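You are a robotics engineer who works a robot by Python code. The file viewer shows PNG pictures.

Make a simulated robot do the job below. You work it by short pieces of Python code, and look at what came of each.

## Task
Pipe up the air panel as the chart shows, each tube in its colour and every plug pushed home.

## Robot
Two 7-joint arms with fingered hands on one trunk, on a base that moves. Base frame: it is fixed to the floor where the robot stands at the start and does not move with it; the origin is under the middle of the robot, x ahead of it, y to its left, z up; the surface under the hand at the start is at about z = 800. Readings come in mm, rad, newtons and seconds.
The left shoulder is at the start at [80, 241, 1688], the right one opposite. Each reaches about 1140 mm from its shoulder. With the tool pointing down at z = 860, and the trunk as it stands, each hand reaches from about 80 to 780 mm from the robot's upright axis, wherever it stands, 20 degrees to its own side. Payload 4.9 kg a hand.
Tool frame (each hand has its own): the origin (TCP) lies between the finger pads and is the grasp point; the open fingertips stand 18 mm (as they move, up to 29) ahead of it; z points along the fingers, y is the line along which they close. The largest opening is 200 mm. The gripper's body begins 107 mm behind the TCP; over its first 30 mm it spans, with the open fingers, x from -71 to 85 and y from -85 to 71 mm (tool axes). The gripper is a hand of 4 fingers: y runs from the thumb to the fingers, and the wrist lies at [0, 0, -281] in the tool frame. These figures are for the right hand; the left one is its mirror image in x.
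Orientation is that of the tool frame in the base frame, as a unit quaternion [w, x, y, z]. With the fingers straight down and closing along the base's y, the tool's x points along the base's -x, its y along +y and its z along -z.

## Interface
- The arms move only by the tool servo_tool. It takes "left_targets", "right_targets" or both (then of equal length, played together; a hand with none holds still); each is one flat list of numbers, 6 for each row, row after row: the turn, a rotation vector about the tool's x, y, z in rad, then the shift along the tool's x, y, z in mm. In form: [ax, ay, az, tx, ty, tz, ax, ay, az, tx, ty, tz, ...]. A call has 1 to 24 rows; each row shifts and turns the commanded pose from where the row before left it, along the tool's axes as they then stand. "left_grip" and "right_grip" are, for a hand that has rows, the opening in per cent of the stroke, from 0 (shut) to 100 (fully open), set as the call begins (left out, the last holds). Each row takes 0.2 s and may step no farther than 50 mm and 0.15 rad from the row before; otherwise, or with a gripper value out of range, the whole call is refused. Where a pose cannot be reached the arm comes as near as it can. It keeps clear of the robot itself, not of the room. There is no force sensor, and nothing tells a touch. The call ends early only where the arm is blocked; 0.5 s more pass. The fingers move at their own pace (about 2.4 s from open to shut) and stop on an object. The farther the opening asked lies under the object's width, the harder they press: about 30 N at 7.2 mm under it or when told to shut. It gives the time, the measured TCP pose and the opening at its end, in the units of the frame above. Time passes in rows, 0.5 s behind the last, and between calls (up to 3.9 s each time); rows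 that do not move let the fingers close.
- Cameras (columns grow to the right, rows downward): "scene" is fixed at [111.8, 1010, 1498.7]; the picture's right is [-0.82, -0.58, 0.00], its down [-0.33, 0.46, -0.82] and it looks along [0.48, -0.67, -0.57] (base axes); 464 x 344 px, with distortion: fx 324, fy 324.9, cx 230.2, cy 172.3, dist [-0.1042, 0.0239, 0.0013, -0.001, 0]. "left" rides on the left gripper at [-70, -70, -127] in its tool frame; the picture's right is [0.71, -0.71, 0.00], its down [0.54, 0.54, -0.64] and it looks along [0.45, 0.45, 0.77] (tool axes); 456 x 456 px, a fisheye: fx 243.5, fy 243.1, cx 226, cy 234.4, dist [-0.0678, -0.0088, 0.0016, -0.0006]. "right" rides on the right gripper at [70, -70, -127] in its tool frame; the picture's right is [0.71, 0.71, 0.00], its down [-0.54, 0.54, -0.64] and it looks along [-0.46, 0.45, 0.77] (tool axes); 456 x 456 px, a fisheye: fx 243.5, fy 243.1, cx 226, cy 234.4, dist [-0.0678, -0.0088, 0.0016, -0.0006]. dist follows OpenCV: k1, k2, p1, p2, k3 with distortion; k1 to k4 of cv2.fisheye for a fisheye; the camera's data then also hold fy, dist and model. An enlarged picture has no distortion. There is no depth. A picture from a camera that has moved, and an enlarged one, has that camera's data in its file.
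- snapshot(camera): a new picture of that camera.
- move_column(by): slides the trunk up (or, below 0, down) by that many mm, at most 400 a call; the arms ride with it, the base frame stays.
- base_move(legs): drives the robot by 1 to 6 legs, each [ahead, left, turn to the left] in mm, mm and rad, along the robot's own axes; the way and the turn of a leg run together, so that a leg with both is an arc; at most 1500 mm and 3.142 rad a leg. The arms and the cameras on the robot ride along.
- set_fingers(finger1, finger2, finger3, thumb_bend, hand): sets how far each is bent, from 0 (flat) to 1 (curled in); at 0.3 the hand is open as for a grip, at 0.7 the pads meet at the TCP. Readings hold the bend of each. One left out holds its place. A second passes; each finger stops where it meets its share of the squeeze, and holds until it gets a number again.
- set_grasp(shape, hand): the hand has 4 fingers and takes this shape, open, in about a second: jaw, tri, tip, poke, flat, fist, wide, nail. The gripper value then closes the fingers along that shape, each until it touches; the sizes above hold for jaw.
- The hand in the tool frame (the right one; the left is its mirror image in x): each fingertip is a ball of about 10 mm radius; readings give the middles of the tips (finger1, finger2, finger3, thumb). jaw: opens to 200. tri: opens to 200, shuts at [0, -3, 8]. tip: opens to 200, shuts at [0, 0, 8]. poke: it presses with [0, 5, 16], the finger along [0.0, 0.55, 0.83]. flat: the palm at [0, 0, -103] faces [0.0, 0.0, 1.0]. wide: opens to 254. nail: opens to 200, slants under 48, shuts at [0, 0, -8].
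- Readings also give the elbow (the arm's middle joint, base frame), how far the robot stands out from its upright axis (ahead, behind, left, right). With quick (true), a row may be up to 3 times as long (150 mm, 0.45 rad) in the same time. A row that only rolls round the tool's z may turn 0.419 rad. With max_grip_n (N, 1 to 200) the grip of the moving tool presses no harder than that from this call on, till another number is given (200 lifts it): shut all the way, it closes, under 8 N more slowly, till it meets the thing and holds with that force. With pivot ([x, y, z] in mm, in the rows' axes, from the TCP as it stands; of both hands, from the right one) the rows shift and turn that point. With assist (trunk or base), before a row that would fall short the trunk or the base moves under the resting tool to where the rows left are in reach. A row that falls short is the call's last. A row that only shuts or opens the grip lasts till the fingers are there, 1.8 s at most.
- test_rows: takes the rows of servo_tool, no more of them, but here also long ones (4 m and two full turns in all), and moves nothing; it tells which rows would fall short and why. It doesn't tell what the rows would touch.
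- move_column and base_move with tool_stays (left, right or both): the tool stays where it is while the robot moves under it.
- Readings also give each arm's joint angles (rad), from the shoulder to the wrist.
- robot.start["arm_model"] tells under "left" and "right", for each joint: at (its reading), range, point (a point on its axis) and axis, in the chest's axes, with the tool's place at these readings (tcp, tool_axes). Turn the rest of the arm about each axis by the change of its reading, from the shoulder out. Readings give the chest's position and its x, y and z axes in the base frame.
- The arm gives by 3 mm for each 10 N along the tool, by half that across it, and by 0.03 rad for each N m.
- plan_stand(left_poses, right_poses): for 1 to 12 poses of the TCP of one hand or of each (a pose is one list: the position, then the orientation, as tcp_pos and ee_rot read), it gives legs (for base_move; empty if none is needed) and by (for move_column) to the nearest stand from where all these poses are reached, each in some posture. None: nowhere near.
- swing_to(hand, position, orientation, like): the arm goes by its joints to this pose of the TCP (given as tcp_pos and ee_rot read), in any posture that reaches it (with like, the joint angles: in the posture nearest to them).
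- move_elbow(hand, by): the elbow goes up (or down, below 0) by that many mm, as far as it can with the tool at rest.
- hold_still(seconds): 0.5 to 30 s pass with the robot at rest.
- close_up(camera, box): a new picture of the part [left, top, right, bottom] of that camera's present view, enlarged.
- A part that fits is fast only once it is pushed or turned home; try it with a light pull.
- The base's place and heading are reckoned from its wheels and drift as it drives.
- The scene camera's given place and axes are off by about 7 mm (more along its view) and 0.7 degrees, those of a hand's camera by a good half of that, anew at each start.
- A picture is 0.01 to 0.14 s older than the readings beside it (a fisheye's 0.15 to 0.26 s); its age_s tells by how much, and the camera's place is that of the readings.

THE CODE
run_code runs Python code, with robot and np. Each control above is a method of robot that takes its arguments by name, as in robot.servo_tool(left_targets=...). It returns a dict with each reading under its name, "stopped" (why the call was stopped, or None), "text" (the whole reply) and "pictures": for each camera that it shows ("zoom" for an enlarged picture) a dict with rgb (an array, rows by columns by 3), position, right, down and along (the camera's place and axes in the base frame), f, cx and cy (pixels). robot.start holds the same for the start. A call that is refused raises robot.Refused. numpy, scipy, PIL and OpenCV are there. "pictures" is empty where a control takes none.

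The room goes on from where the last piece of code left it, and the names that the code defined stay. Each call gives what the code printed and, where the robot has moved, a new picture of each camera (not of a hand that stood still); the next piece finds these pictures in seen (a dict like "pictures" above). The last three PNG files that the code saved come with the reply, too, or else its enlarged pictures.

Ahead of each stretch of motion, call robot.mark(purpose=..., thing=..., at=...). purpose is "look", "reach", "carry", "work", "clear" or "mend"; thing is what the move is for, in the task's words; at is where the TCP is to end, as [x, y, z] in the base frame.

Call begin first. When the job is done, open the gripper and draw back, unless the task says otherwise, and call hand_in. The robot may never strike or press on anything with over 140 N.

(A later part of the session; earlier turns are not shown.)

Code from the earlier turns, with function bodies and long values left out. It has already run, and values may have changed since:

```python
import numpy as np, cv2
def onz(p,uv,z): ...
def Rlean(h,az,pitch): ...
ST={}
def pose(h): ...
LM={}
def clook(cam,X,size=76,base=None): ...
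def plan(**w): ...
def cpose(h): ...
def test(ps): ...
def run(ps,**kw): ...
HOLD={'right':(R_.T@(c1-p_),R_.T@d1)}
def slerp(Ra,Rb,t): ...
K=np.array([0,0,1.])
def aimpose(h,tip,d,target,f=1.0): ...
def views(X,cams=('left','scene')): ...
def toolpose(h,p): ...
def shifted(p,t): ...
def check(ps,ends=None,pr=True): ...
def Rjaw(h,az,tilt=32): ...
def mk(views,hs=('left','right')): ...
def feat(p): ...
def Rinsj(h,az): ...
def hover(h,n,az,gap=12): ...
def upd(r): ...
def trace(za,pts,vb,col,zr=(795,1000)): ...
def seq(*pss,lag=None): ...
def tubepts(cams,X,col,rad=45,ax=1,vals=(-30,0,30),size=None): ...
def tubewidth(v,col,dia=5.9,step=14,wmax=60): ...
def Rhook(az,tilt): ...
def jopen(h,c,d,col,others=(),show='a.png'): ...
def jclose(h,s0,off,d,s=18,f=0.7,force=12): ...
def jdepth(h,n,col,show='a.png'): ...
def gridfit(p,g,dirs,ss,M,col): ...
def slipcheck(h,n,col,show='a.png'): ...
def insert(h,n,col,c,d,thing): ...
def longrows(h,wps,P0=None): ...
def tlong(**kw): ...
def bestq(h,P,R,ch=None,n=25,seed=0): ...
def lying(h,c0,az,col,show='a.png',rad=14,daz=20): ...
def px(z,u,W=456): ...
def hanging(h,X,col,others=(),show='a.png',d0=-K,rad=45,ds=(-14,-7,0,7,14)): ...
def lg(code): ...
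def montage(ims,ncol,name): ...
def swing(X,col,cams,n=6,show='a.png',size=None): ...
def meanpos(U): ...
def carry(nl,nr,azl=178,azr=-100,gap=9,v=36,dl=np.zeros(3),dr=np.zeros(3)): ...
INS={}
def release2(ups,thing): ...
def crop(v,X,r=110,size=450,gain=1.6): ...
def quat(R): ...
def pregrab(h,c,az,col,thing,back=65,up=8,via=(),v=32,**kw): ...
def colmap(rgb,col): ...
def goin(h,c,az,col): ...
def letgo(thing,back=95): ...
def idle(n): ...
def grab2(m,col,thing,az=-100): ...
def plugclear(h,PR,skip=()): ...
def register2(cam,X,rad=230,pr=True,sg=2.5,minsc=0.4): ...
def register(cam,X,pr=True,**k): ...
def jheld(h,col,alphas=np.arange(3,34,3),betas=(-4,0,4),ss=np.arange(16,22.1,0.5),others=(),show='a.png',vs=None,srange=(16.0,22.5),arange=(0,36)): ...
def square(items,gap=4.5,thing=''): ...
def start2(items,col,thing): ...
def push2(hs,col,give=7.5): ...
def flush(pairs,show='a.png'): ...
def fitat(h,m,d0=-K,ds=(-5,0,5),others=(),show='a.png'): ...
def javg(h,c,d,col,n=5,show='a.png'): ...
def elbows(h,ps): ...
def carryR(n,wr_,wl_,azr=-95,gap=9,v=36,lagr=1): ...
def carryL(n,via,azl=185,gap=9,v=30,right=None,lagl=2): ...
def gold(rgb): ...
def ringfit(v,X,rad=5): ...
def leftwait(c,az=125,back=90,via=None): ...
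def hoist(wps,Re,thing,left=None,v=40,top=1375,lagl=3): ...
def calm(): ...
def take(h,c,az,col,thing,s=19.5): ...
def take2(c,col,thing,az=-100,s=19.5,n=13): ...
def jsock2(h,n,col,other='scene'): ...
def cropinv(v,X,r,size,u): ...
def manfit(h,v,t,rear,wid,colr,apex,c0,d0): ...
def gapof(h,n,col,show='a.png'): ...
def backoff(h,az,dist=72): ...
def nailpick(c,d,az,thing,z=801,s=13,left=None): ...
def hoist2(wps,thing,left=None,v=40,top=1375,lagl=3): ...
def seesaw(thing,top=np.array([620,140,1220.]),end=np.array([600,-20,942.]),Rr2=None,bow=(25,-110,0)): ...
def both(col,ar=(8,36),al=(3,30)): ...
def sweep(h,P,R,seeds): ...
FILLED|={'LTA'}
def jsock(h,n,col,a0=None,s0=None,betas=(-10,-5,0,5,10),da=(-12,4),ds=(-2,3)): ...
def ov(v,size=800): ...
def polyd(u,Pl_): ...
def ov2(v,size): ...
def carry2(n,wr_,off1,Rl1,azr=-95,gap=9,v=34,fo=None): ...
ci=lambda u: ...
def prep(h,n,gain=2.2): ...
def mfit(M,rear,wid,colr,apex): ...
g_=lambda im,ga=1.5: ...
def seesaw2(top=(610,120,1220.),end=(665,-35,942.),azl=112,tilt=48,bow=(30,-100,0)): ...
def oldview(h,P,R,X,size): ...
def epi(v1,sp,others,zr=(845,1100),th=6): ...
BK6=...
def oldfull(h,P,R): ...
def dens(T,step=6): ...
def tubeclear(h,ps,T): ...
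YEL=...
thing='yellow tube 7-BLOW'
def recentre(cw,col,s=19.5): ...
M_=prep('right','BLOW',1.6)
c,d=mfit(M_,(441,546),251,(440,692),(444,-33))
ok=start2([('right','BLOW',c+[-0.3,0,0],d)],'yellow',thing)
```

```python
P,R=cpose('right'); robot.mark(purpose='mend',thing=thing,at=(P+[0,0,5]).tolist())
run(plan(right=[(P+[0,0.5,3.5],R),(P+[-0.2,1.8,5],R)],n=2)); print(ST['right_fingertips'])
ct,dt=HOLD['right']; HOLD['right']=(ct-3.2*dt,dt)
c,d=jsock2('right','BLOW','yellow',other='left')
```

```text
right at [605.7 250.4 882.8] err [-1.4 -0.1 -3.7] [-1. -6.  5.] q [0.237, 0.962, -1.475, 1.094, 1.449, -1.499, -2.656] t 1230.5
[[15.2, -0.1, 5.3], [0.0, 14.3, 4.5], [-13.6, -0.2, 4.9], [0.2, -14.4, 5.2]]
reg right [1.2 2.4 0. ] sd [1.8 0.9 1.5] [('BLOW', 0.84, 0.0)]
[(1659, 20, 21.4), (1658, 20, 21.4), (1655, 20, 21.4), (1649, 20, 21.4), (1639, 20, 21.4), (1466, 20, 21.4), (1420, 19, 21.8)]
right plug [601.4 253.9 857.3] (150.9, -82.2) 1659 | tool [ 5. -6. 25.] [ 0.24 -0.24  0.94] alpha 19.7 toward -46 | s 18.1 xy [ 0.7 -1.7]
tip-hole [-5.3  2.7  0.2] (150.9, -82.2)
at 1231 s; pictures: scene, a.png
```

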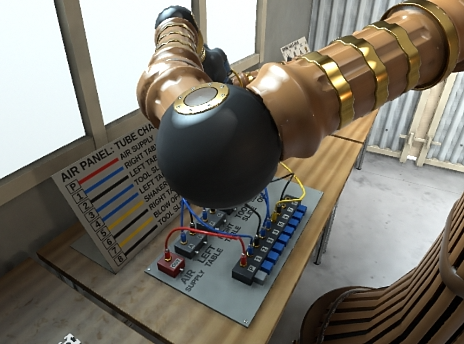

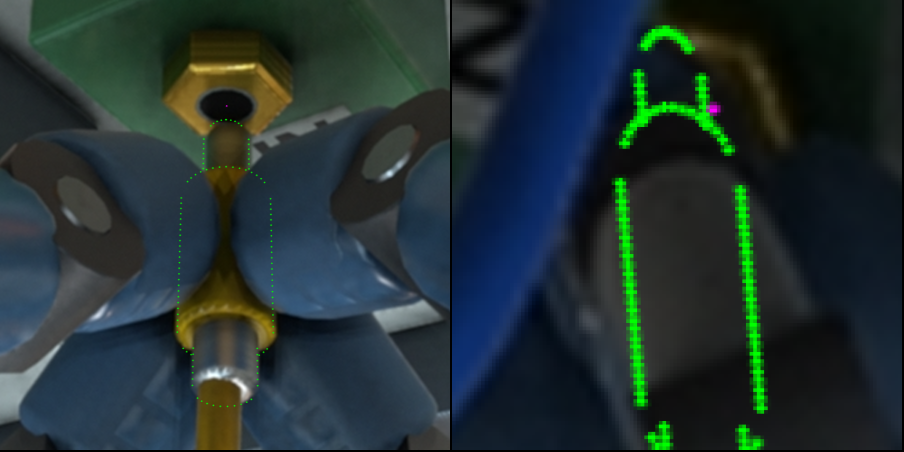

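```python
P,R=cpose('right'); Pa,Ra=aimpose('right',c+13*d,d,LM['BLOW']+[0,0,5.5])
run(plan(right=[(P+[0,0,4.5],R),(Pa,Ra)],n=4))
c,d=jsock2('right','BLOW','yellow',other='left')
```

```text
right at [606.8 250.3 888.7] err [-1.  -0.  -3.8] [-3.  2.  3.] q [0.271, 0.976, -1.525, 1.229, 1.337, -1.475, -2.529] t 1231.7
reg right [ 1.9  1.7 -1. ] sd [1.6 0.8 1.7] [('BLOW', 0.6, 0.0)]
[(1778, 22, 21.3), (1733, 23, 21.4), (1700, 23, 21.2), (1672, 18, 21.5), (1650, 23, 21.2), (1643, 19, 21.5), (1609, 22, 21.4)]
right plug [606.1 251.1 862.3] (-61.6, -87.1) 1778 | tool [ 5.9 -6.  25.5] [ 0.28 -0.25  0.92] alpha 22.4 toward -42 | s 18.9 xy [ 0.5 -1.2]
tip-hole [ 0.5 -0.7  6.1] (-61.6, -87.1)
at 1232 s; pictures: scene, right, a.png
```

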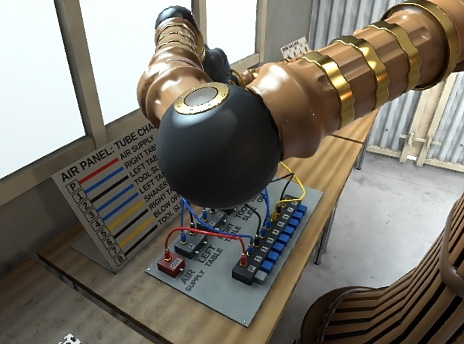

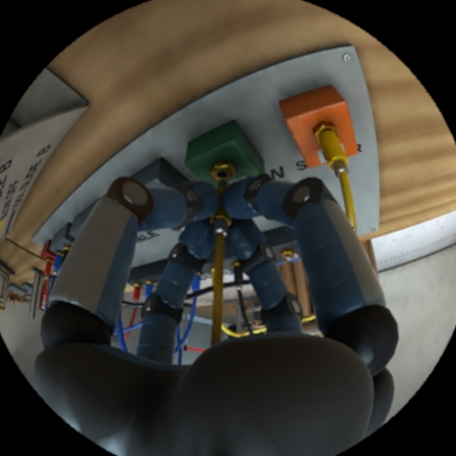

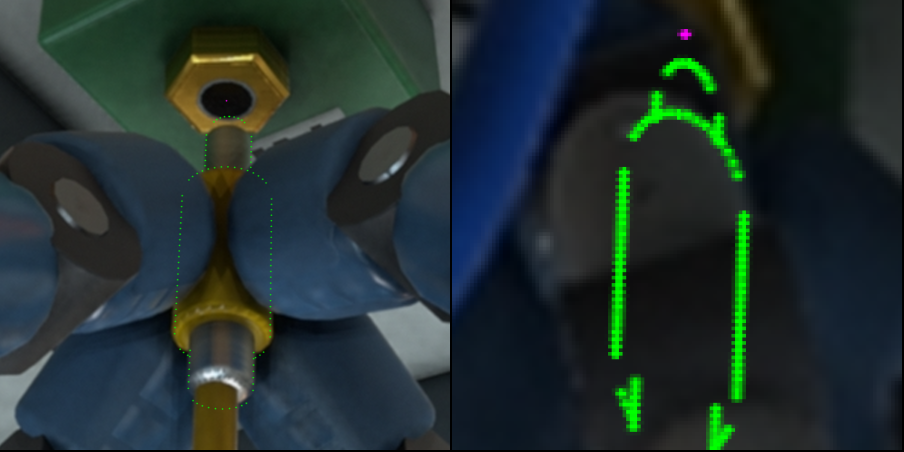

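```python
def prep(h,n,gain=1.8):
    t=register(h,LM[n]); v=views(LM[n]+[0,0,20],(h,))[0]; vv=shifted(v,t); p_,R_=toolpose(h,v); ct,dt=HOLD[h]; X=p_-t+R_@(ct-10*dt); r=int(27*vv['f']/np.linalg.norm(X-vv['position']))
    montage([crop(vv,X,r=r,size=900,gain=gain)],1,'a.png'); return dict(h=h,n=n,t=t,vv=vv,X=X,r=r)
M_=prep('right','BLOW',1.6)
```

```text
reg right [ 1.9  1.7 -1. ] sd [1.6 0.8 1.7] [('BLOW', 0.61, 0.0)]
at 1232 s; pictures: a.png
```

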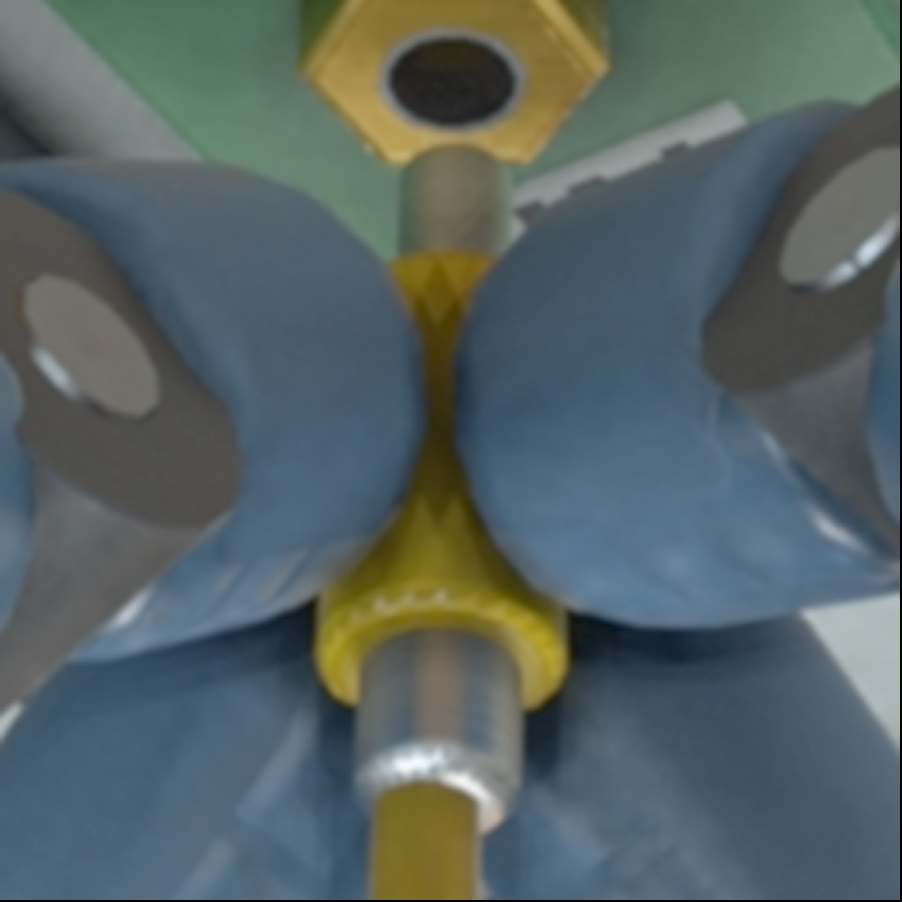

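```python
c,d=mfit(M_,(441,666),253,(439,803),(455,143))
```

```text
res [ 0.4  0.8 -3.4 -0.1 -0.4  0.2  0.1 -1.9 -0.9  0.1] sd [0.59 0.46 0.54 0.01 0.02]
right plug [605.8 251.3 863.1] (-176.5, -87.4) None | tool [ 5.4 -5.6 24.8] [ 0.23 -0.21  0.95] alpha 17.8 toward -42 | s 17.7 xy [ 1.4 -2. ]
tip-hole [-0.6  0.   6.9] (-176.5, -87.4)
at 1232 s; pictures: a.png
```

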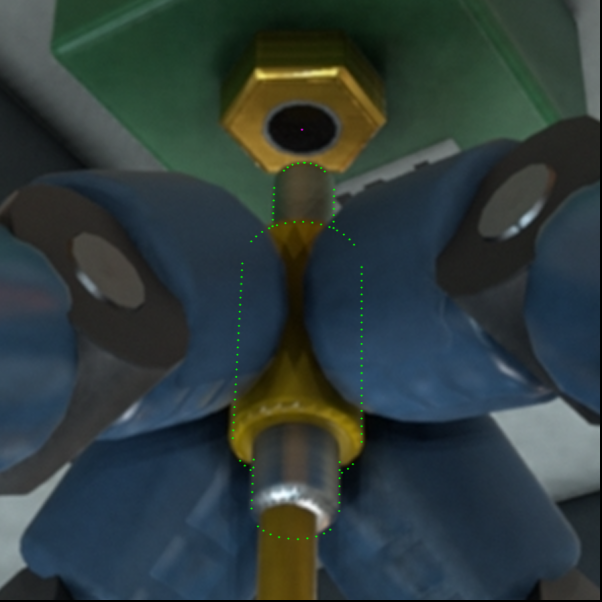

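```python
ok=start2([('right','BLOW',c+13*d+13*K,-K)],'yellow',thing)
if ok: push2(('right',),'yellow',give=8)
```

```text
right at [606.8 250.1 876.1] err [-1.7 -0.2 -3.5] [-0.  6.  3.] q [0.262, 0.963, -1.524, 1.197, 1.332, -1.461, -2.552] t 1232.8
right no-slip tip-hole [ 0.5  1.5 -6.6] slip 0.0 give 0.3
right at [607.7 249.5 867.6] err [-0.8 -0.8  3. ] [-1.  4.  3.] q [0.248, 0.967, -1.538, 1.166, 1.344, -1.44, -2.566] t 1234.5
right gap if no slip -1.9 give 6.8
at 1234 s; pictures: scene, right, b.png, a.png
```

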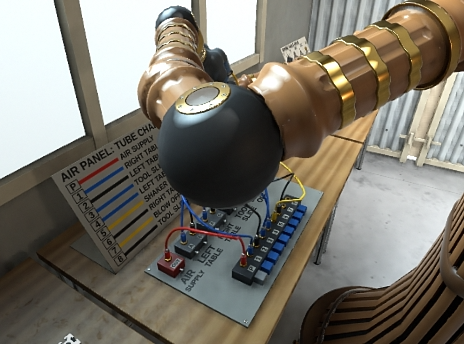

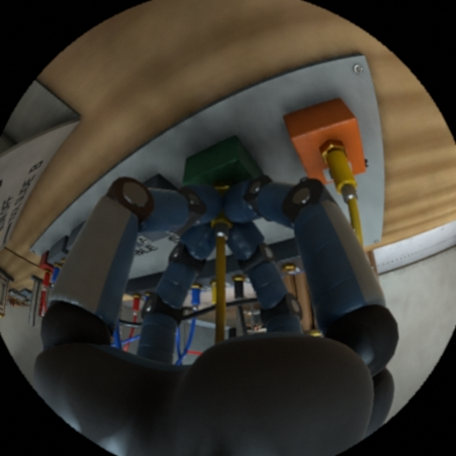

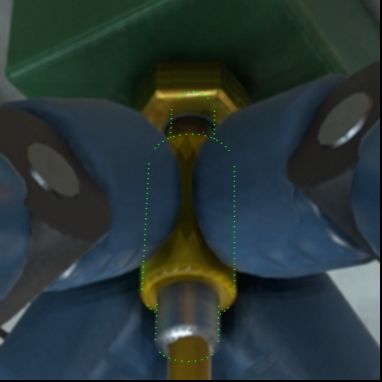

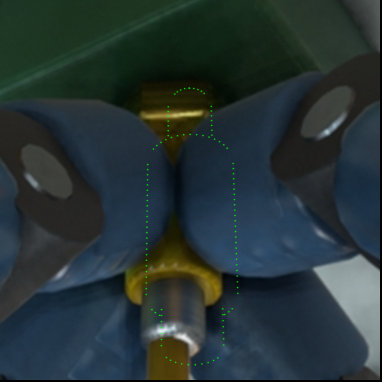

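```python
release2({'right':INS['right'][-1]+2},thing)
flush([('right','BLOW'),('right','SHK')])
```

```text
right at [606.5 249.4 868.6] err [-2.  -0.9 -4.8] [-3.  2.  3.] q [0.255, 0.965, -1.539, 1.183, 1.337, -1.443, -2.555] t 1235.2
right at [604.9 250.  869.2] err [-3.6 -0.3 -4.2] [-1.  4.  3.] q [0.257, 0.965, -1.539, 1.183, 1.34, -1.443, -2.557] t 1236.5
at 1237 s; pictures: scene, right, a.png
```

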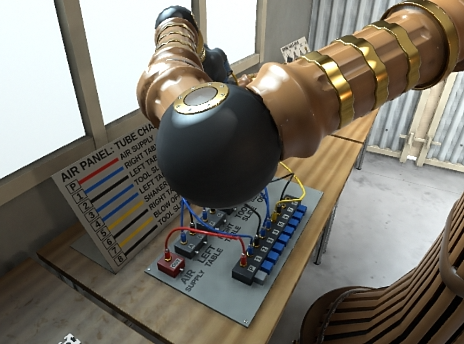

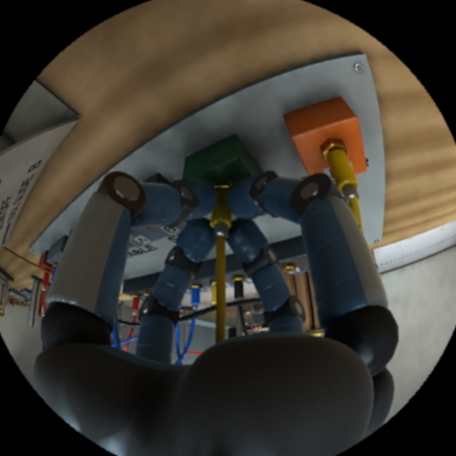

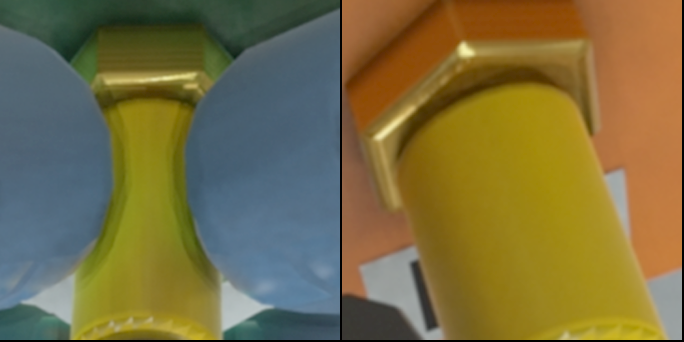

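```python
FILLED.add('BLOW'); print(ST['right_fingertips'],ST['right_gripper_width'],HOLD['left'])
print([k for k in ST.keys()])
for a in(170,180,190,200,215,230):
    H=hover('left','7',a,-13); one={'left':([H[0]],[H[1]])}; print(a,plugclear('left',H))
print(ST.get('stands out'),ST.get('body_extent'))
```

```text
[[20.8, 1.1, 4.7], [-0.1, 20.7, 6.0], [-21.5, 0.5, 5.4], [0.2, -20.8, 5.7]] 31.8 (array([-4.20839766, -5.00276649, 25.44918316]), array([-0.1940672 , -0.1711279 ,  0.96594677]))
['stopped', 'text', 'time', 'left_tcp_pos', 'left_ee_rot', 'left_gripper_width', 'left_shape', 'left_bend', 'left_fingertips', 'left_joint angles', 'left_elbow', 'right_tcp_pos', 'right_ee_rot', 'right_gripper_width', 'right_shape', 'right_bend', 'right_fingertips', 'right_joint angles', 'right_elbow', 'trunk travel left (down, up)', 'robot x, y, heading', 'stands out', 'chest position', 'chest axes', "left joints allow a turn about the tool's z of", "right joints allow a turn about the tool's z of", 'left hand out of reach, approached as far as the arm can']
170 2.2
180 6.0
190 5.9
200 2.7
215 0.6
230 1.7
[771.0, 300.0, 716.0, 377.0] None
at 1237 s; pictures: none, as the robot has not moved
```

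```python
print(ST['trunk travel left (down, up)'],ST['robot x, y, heading'])
P,R=cpose('right'); Rb=Rlean('right',-91,0)
WR=backoff('right',-26)+[(np.array([705,170,965.]),slerp(R,Rb,0.3)),(np.array([740,60,1000.]),Rb)]
Hl,RHl=hover('left','7',188,10); Rl=cpose('left')[1]
WL=[(np.array([545,245,1140.]),Rjaw('left',138,26)),(np.array([410,172,1040.]),Rjaw('left',176,15)),(Hl+[-66,-118,40],RHl),(Hl+[-64,-112,4],RHl)]
pr_=plan(right=WR,v=34); pl_=plan(left=WL,v=38,wr=0.148); print(len(pr_['right'][0]),len(pl_['left'][0]))
ps=seq(pr_,pl_,lag=[1,min(6,25-len(pl_['left'][0]))]); t=test(ps); print(len(ps['right'][0])-1,t); check(ps); print(tubeclear('right',ps,YEL),tubeclear('left',ps,YEL),tubeclear('left',ps,BK6)); print(elbows('left',ps))
print(robot.plan_stand(right_poses=[[961,155,801]+list(quat(Rb))])['text'][:400])
```

```text
[-508.0, 332.0] [-10.5, 187.9, -0.0]
11 16
21 every row is in reach
row, L-R, L-tube, R-tube, chord
0 103 | 1 103 | 2 96 | 3 110 | 4 133 | 5 140 | 6 140 | 7 140 | 8 143 | 9 156 | 10 173 | 11 179 | 12 182 | 13 190 | 14 201 | 15 215 | 16 230 | 17 243 | 18 258 | 19 269 | 20 276 | 21 279
[21, 21, 27, 38, 44, 54, 73, 91, 111, 134, 153, 163, 163, 163, 163, 163, 163, 163, 163, 163, 163, 163] [292, 292, 292, 292, 292, 292, 292, 277, 250, 224, 199, 176, 156, 138, 121, 104, 90, 76, 66, 54, 39, 30] [247, 247, 247, 247, 247, 247, 247, 243, 236, 225, 215, 193, 171, 145, 121, 103, 89, 79, 68, 58, 44, 38]
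(array([ 0.47,  0.89, -2.11,  2.16,  0.5 , -1.71,  1.21]), array([ 384.,  553., 1195.]))
legs: [[300.0, 75.0, 0.0]]
by: -100.0
at 1237 s; pictures: scene
```

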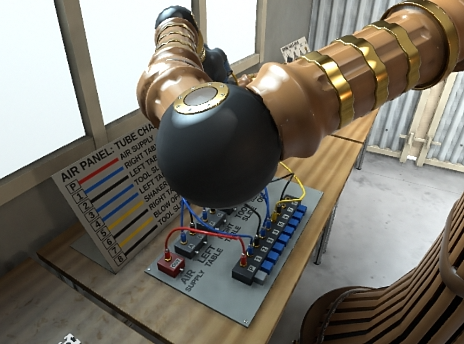

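```python
robot.mark(purpose='carry',thing=thing,at=Hl.tolist()); run(ps,right_grip=22)
montage([cv2.resize(clook('scene',np.array([480,260,930.]),150)['rgb'],(928,696),interpolation=cv2.INTER_CUBIC)],1,'a.png')
```

```text
right at [738.   60.2 995.9] err [-2.   0.2 -4.1] [ 4. -1.  6.] q [0.555, 1.166, -1.557, 1.424, 1.166, -1.52, -2.255] t 1242.4
left at [357.  164.8 895.4] err [-2.3  0.4 -2.1] [-8.  1. -2.] q [0.431, 0.956, -2.14, 2.171, 0.534, -1.67, 1.285] t 1242.4
at 1242 s; pictures: scene, right, left, a.png
```

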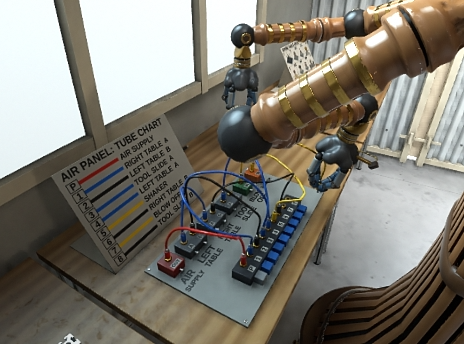

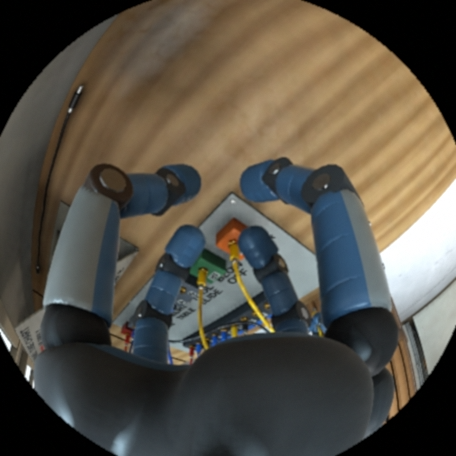

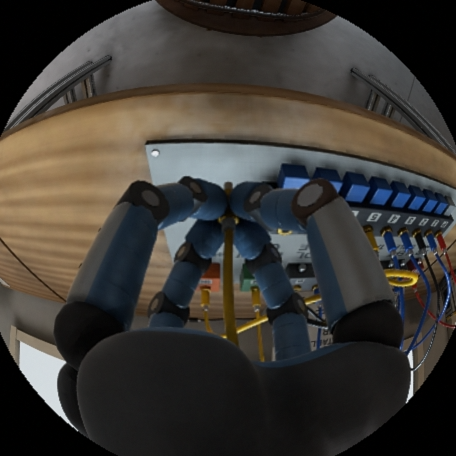

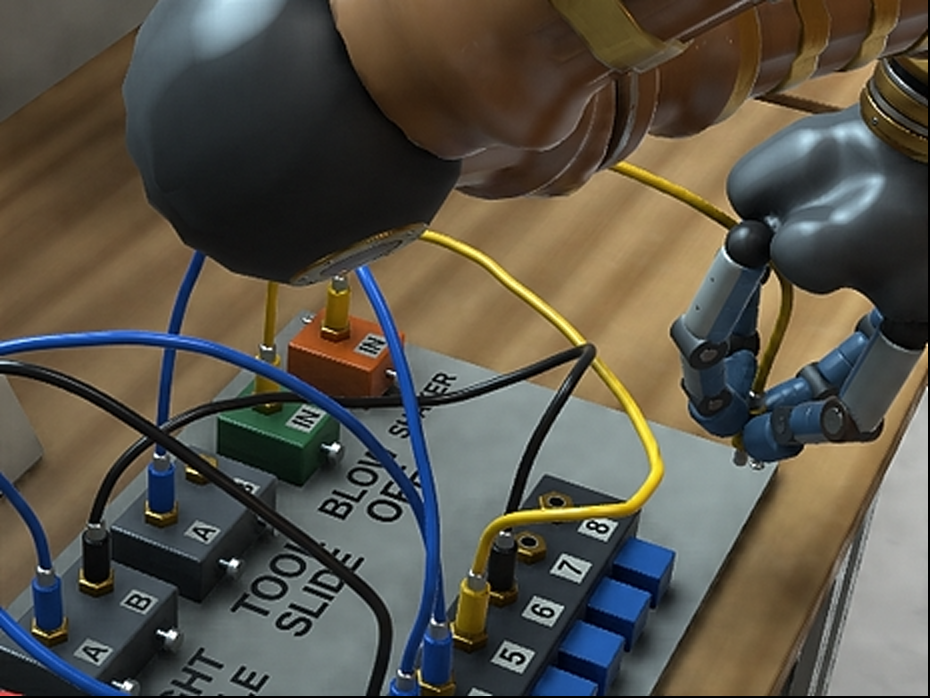

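```python
Rm=Rjaw('left',186,24)
ps=plan(left=[(Hl+[-42,-66,0],Rm),(Hl+[-16,-20,-1],Rm)],v=16); t=test(ps); print(len(ps['left'][0])-1,t); assert t.startswith('every'); run(ps)
va=robot.close_up(camera='left',box=[80,100,380,400])['pictures']['zoom']
montage([cv2.resize(g_(va['rgb'],1.3),(696,696),interpolation=cv2.INTER_CUBIC),cv2.resize(clook('scene',np.array([450,280,920.]),100)['rgb'],(928,696),interpolation=cv2.INTER_CUBIC)],2,'a.png')
```

```text
8 every row is in reach
left at [405.6 256.3 892.2] err [-1.7 -0.1 -0.3] [-4.  0. -1.] q [0.602, 1.114, -2.344, 2.257, 0.342, -1.564, 1.299] t 1244.4
at 1245 s; pictures: scene, left, a.png
```

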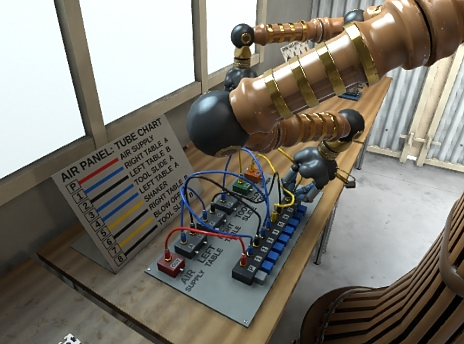

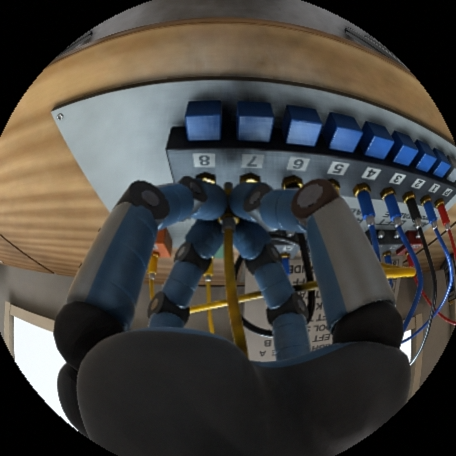

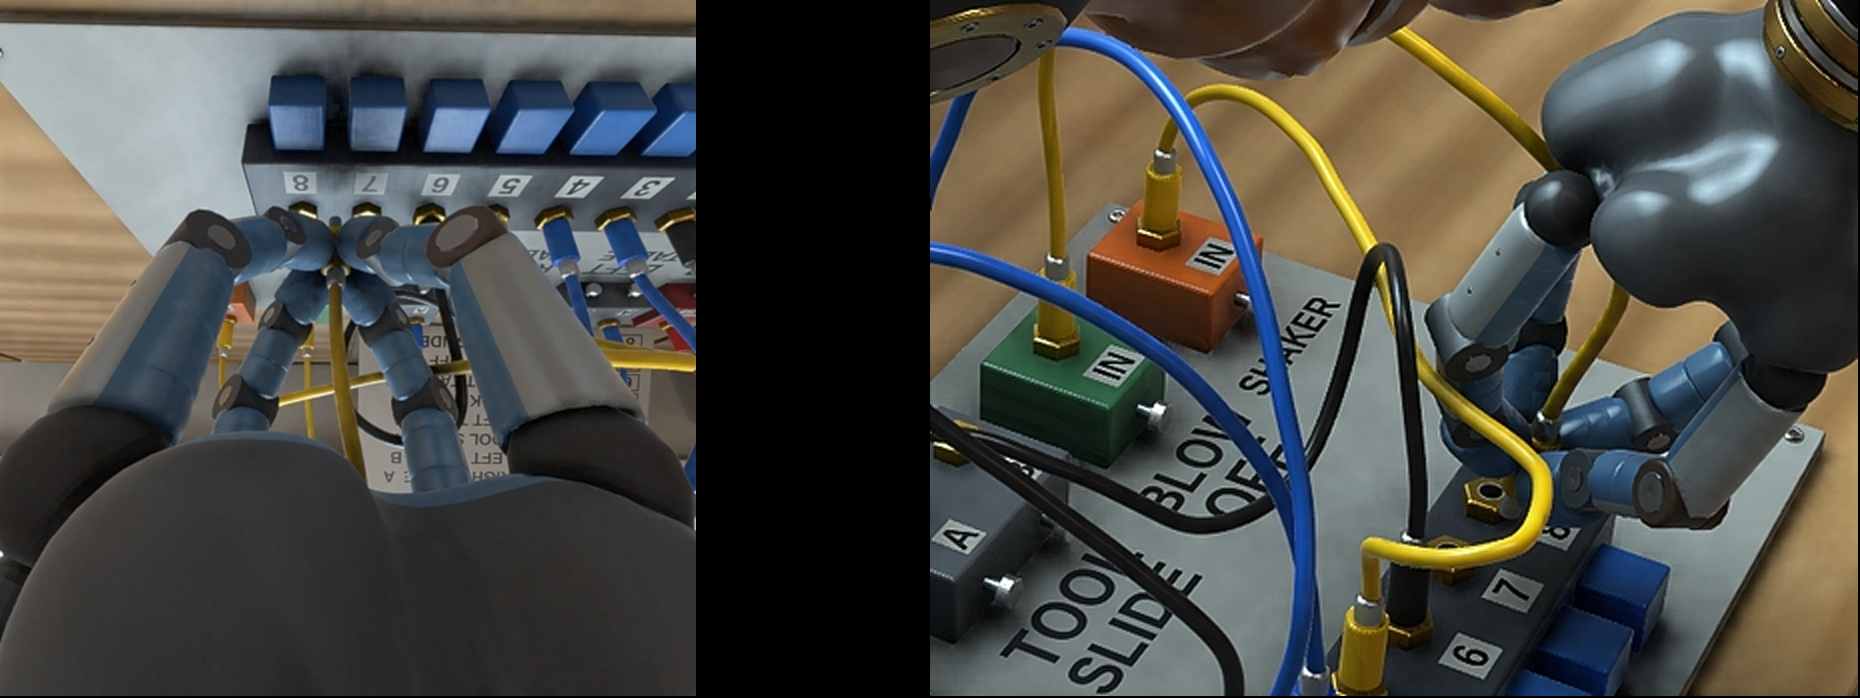

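```python
Hl,RHl=hover('left','7',186,8)
ps=plan(left=[(Hl,RHl)],n=4); t=test(ps); assert t.startswith('every'); run(ps)
c,d=jsock2('left','7','yellow')
va=robot.close_up(camera='left',box=[80,100,380,400])['pictures']['zoom']
montage([cv2.resize(g_(va['rgb'],1.3),(696,696),interpolation=cv2.INTER_CUBIC),cv2.resize(clook('scene',np.array([450,280,920.]),100)['rgb'],(928,696),interpolation=cv2.INTER_CUBIC)],2,'c.png')
```

```text
left at [421.7 277.7 891.7] err [-1.6  1.3  0.2] [ 1. -1. -2.] q [0.658, 1.187, -2.281, 2.22, 0.564, -1.424, 1.175] t 1245.8
reg left [2.4 0.8 0.5] sd [1.4 0.3 1.5] [('7', 0.53, 0.0), ('TSB', 0.57, 1.0)]
[(1590, 10, 21.9), (1587, 10, 21.9), (1586, 10, 21.8), (1570, 11, 21.2), (1569, 11, 21.2), (1430, 18, 23.2), (1122, 10, 21.2)]
left plug [424.1 277.6 862.9] (17.5, -84.7) 1590 | tool [-2.9 -3.9 27.1] [-0.12 -0.12  0.99] alpha 9.8 toward -134 | s 19.4 xy [-0.6 -1.5]
tip-hole [-0.6 -0.2  5.2] (17.5, -84.7)
at 1246 s; pictures: scene, left, a.png, c.png
```

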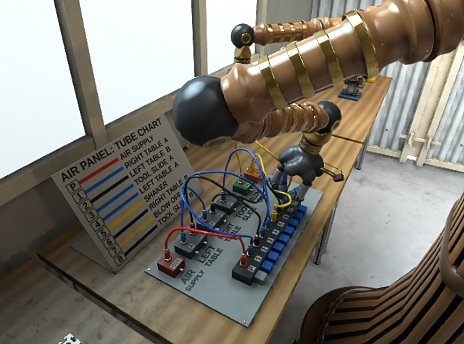

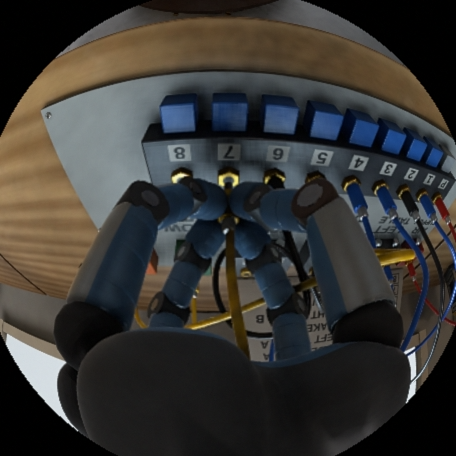

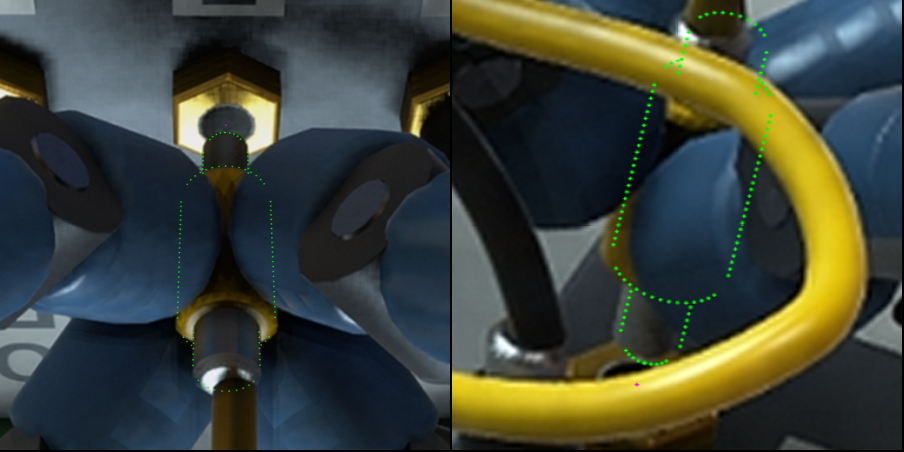

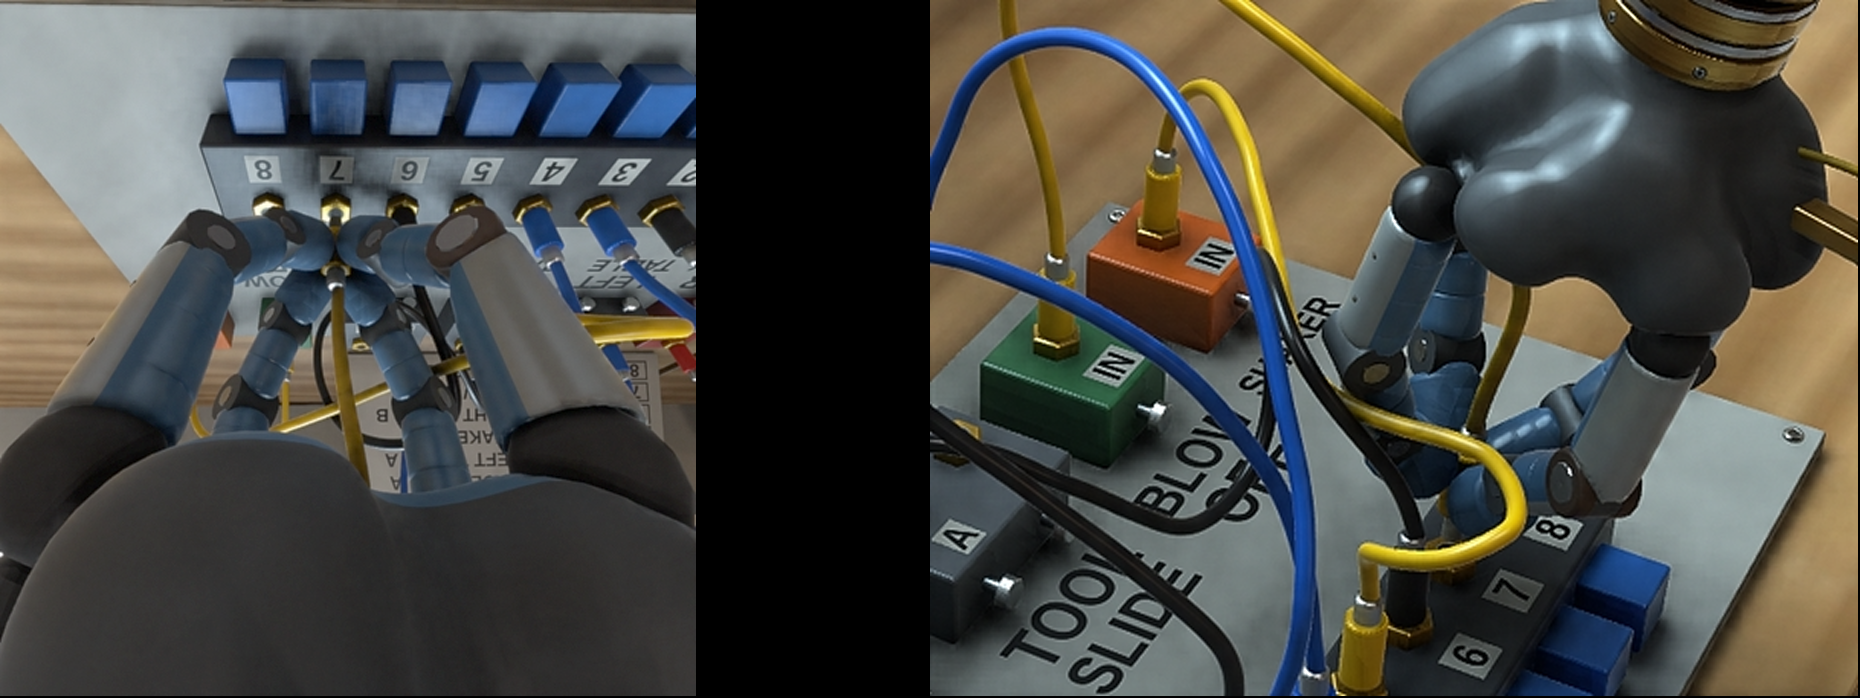

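```python
d1=0.6*d-0.4*K; d1/=np.linalg.norm(d1)
ok=start2([('left','7',c+13*d-13*d1+[0.4,0,0],d1)],'yellow',thing)
if ok: push2(('left',),'yellow',give=8)
```

```text
left at [423.7 277.4 881.3] err [-2.   0.1  1. ] [-5. -2. -2.] q [0.679, 1.187, -2.272, 2.185, 0.618, -1.36, 1.122] t 1246.7
left no-slip tip-hole [ 1.4  1.  -3.5] slip 0.5 give 0.8
left at [423.8 278.2 869.7] err [-1.9  0.9  4.4] [-6. -0. -5.] q [0.672, 1.18, -2.285, 2.162, 0.613, -1.34, 1.124] t 1248.5
left gap if no slip -3.0 give 4.2
at 1248 s; pictures: scene, left, b.png, a.png
```

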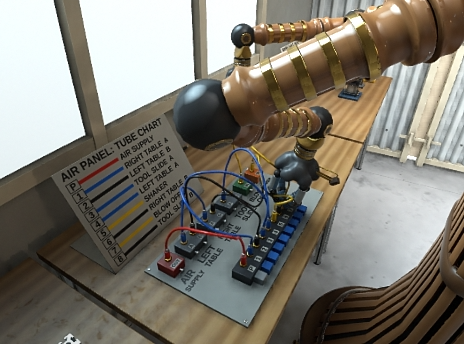

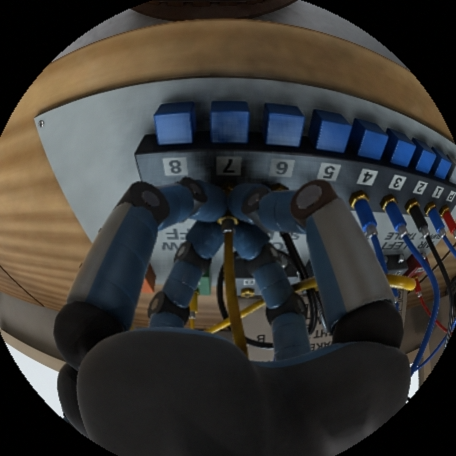

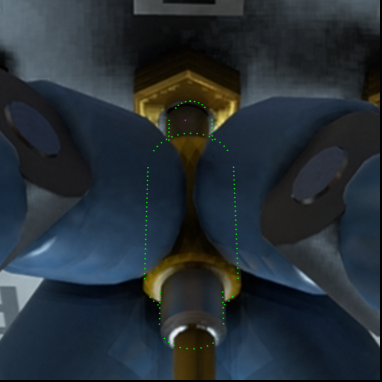

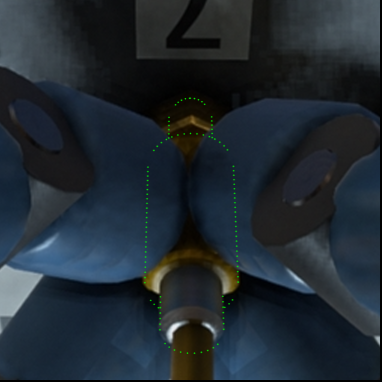

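```python
P,R=cpose('left'); z0=pose('left')[0][2]; run(plan(left=[(P-[0,0,2.5],R)],n=1)); print('moved',round(z0-pose('left')[0][2],1))
release2({'left':(pose('left')[0]-cpose('left')[0])[2]+0.3},thing)
flush([('left','7'),('scene','7'),('scene','6')]); print(ST['left_fingertips'])
```

```text
left at [423.9 278.  869.4] err [-1.8  0.7  6.6] [-6. -0. -5.] q [0.67, 1.178, -2.285, 2.161, 0.613, -1.342, 1.124] t 1248.8
moved 0.3
left at [424. 278. 870.] err [-1.7  0.7  0.3] [-1.  3. -2.] q [0.67, 1.18, -2.281, 2.162, 0.616, -1.346, 1.124] t 1249.6
left at [424.9 275.7 868.9] err [-0.8 -1.6 -0.8] [-5. -2. -2.] q [0.672, 1.178, -2.285, 2.161, 0.607, -1.344, 1.126] t 1250.9
[[-26.9, -0.2, 8.6], [-0.1, 26.8, 7.7], [29.5, -0.3, 11.3], [-0.1, -26.3, 7.5]]
at 1251 s; pictures: scene, left, a.png
```

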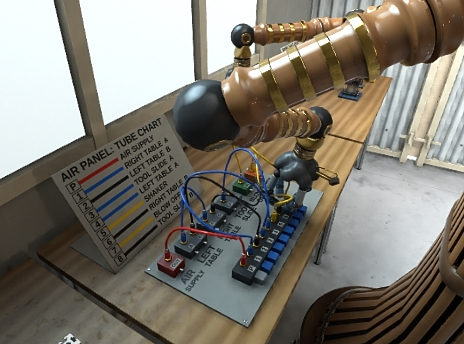

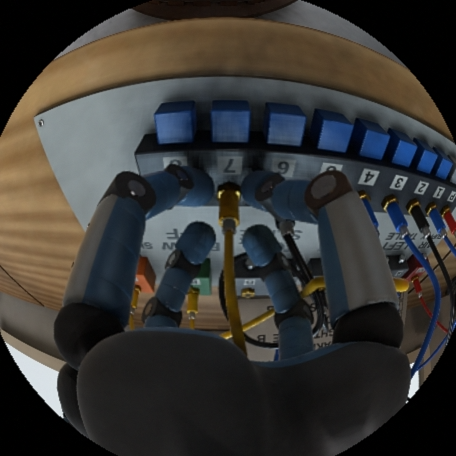

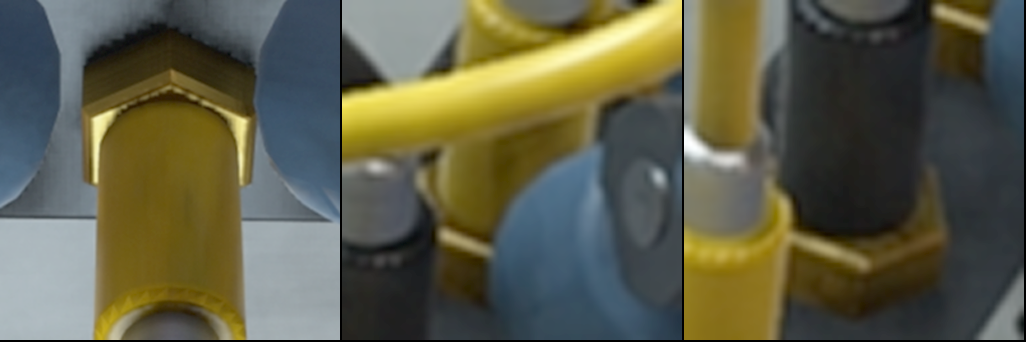

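```python
FILLED.add('7'); P,R=cpose('left')
W=[(P+[-2,0,27],R),(P+[-24,-5,31],R),(P+[-52,-50,33],R),(P+[-72,-112,45],R)]
ps=plan(left=W,v=22); t=test(ps); print(t); assert t.startswith('every')
robot.mark(purpose='clear',thing=thing,at=W[-1][0].tolist()); run(ps)
vp=clook('scene',np.array([490,300,930.]),150)
montage([cv2.resize(vp['rgb'],(928,696),interpolation=cv2.INTER_CUBIC)],1,'a.png')
vk=clook('right',np.array([935,420,830.]),200); vk2=clook('right',np.array([915,600,810.]),76)
montage([cv2.resize(g_(vk['rgb'],1.4),(800,800),interpolation=cv2.INTER_CUBIC),cv2.resize(g_(vk2['rgb'],1.6),(800,800),interpolation=cv2.INTER_CUBIC)],2,'c.png')
```

```text
every row is in reach
left at [351.  167.3 915. ] err [-2.7  2.   0.3] [-5.  1.  0.] q [0.422, 1.028, -2.128, 2.218, 0.63, -1.621, 1.292] t 1253.3
at 1254 s; pictures: scene, left, a.png, c.png
```

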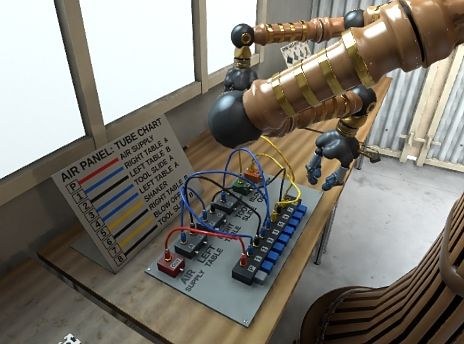

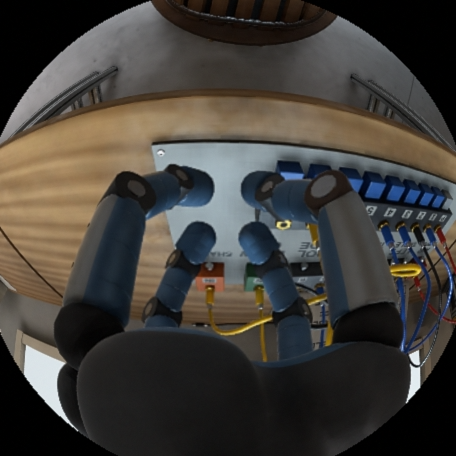

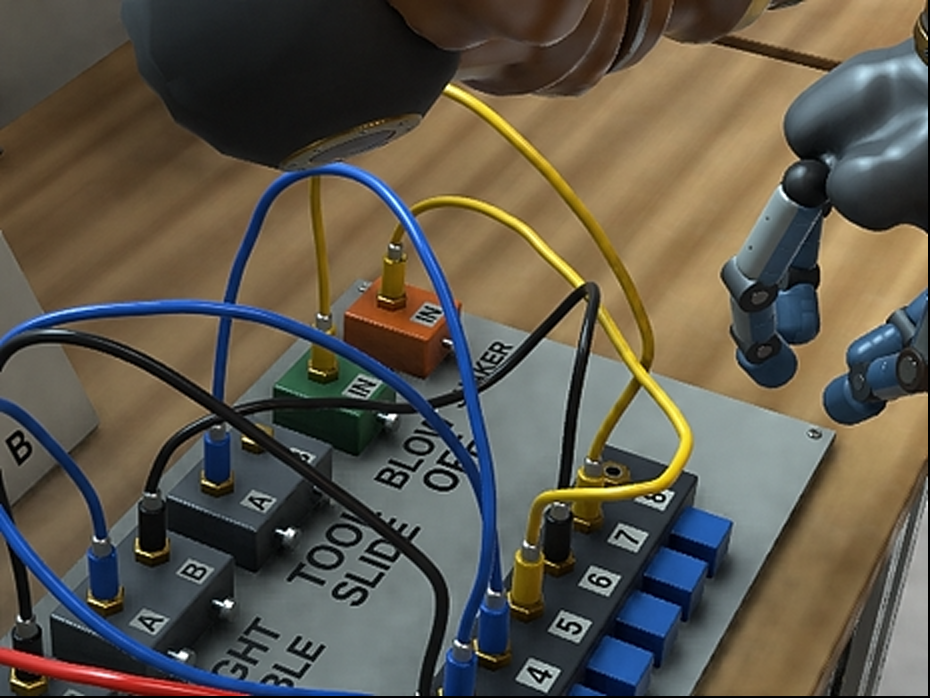

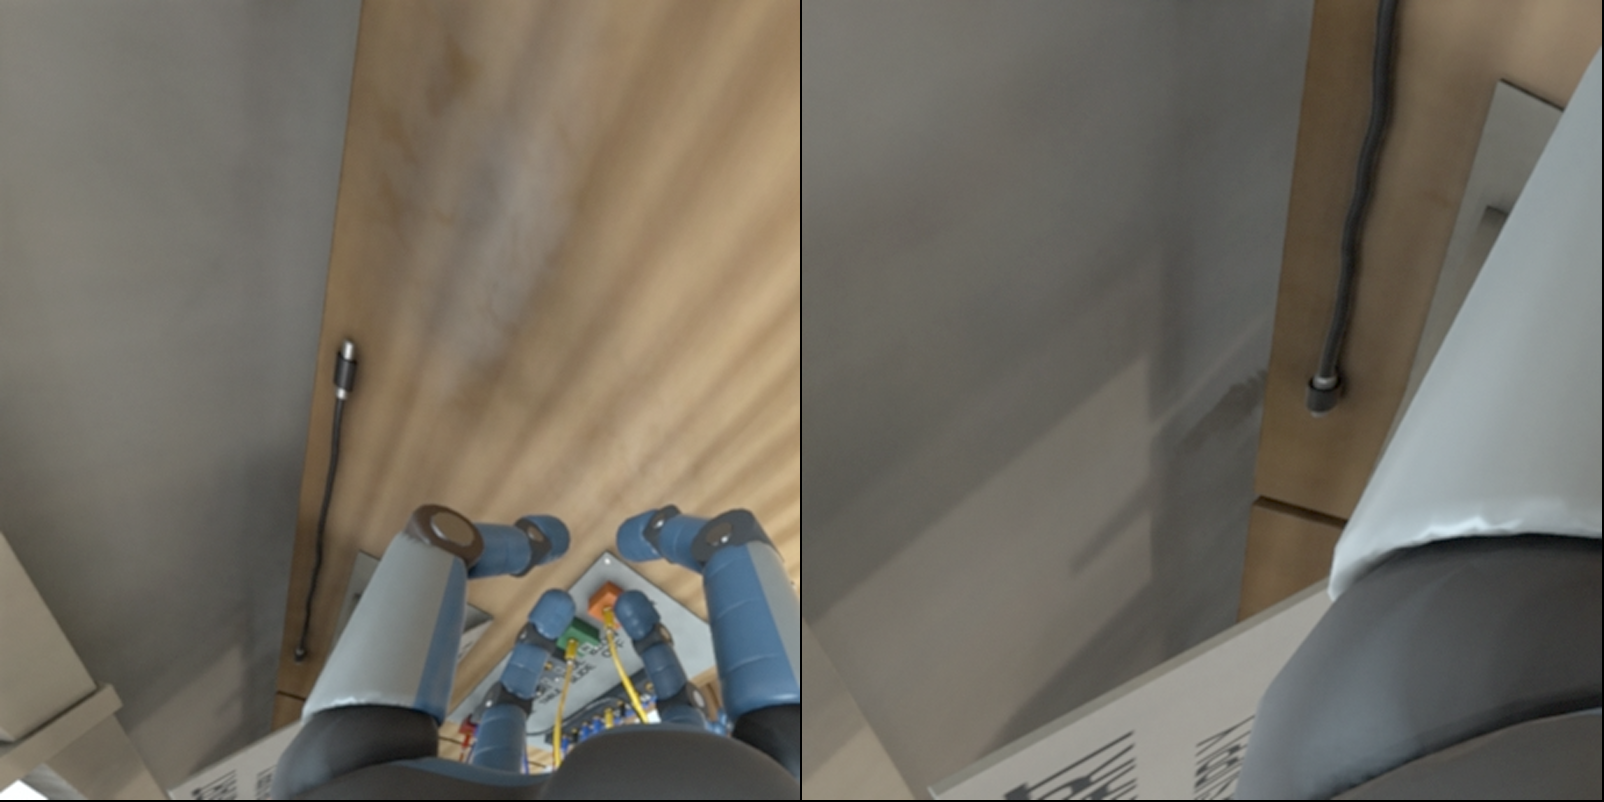

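```python
k=456/800
print('plug',onz(vk,np.array([348,341])*k,805.8).round(),onz(vk,np.array([341,398])*k,805.8).round(),'far',onz(vk2,np.array([1320-802,412])*k,805.8).round(),'foot corner',onz(vk2,np.array([1503-802,82])*k,803).round(),onz(vk2,np.array([1385-802,450])*k,803).round())
s1=robot.close_up(camera='scene',box=[40,0,320,210])['pictures']['zoom']; r1=clook('right',np.array([1250,350,950.]),200); l1=robot.snapshot(camera='left')['pictures']['left']
montage([cv2.resize(s1['rgb'],(928,696),interpolation=cv2.INTER_CUBIC),cv2.resize(g_(r1['rgb'],1.3),(696,696),interpolation=cv2.INTER_CUBIC)],2,'a.png')
```

```text
plug [966. 125. 806.] [960. 173. 806.] far [907. 672. 806.] foot corner [898. 341. 803.] [869. 696. 803.]
at 1254 s; pictures: a.png
```

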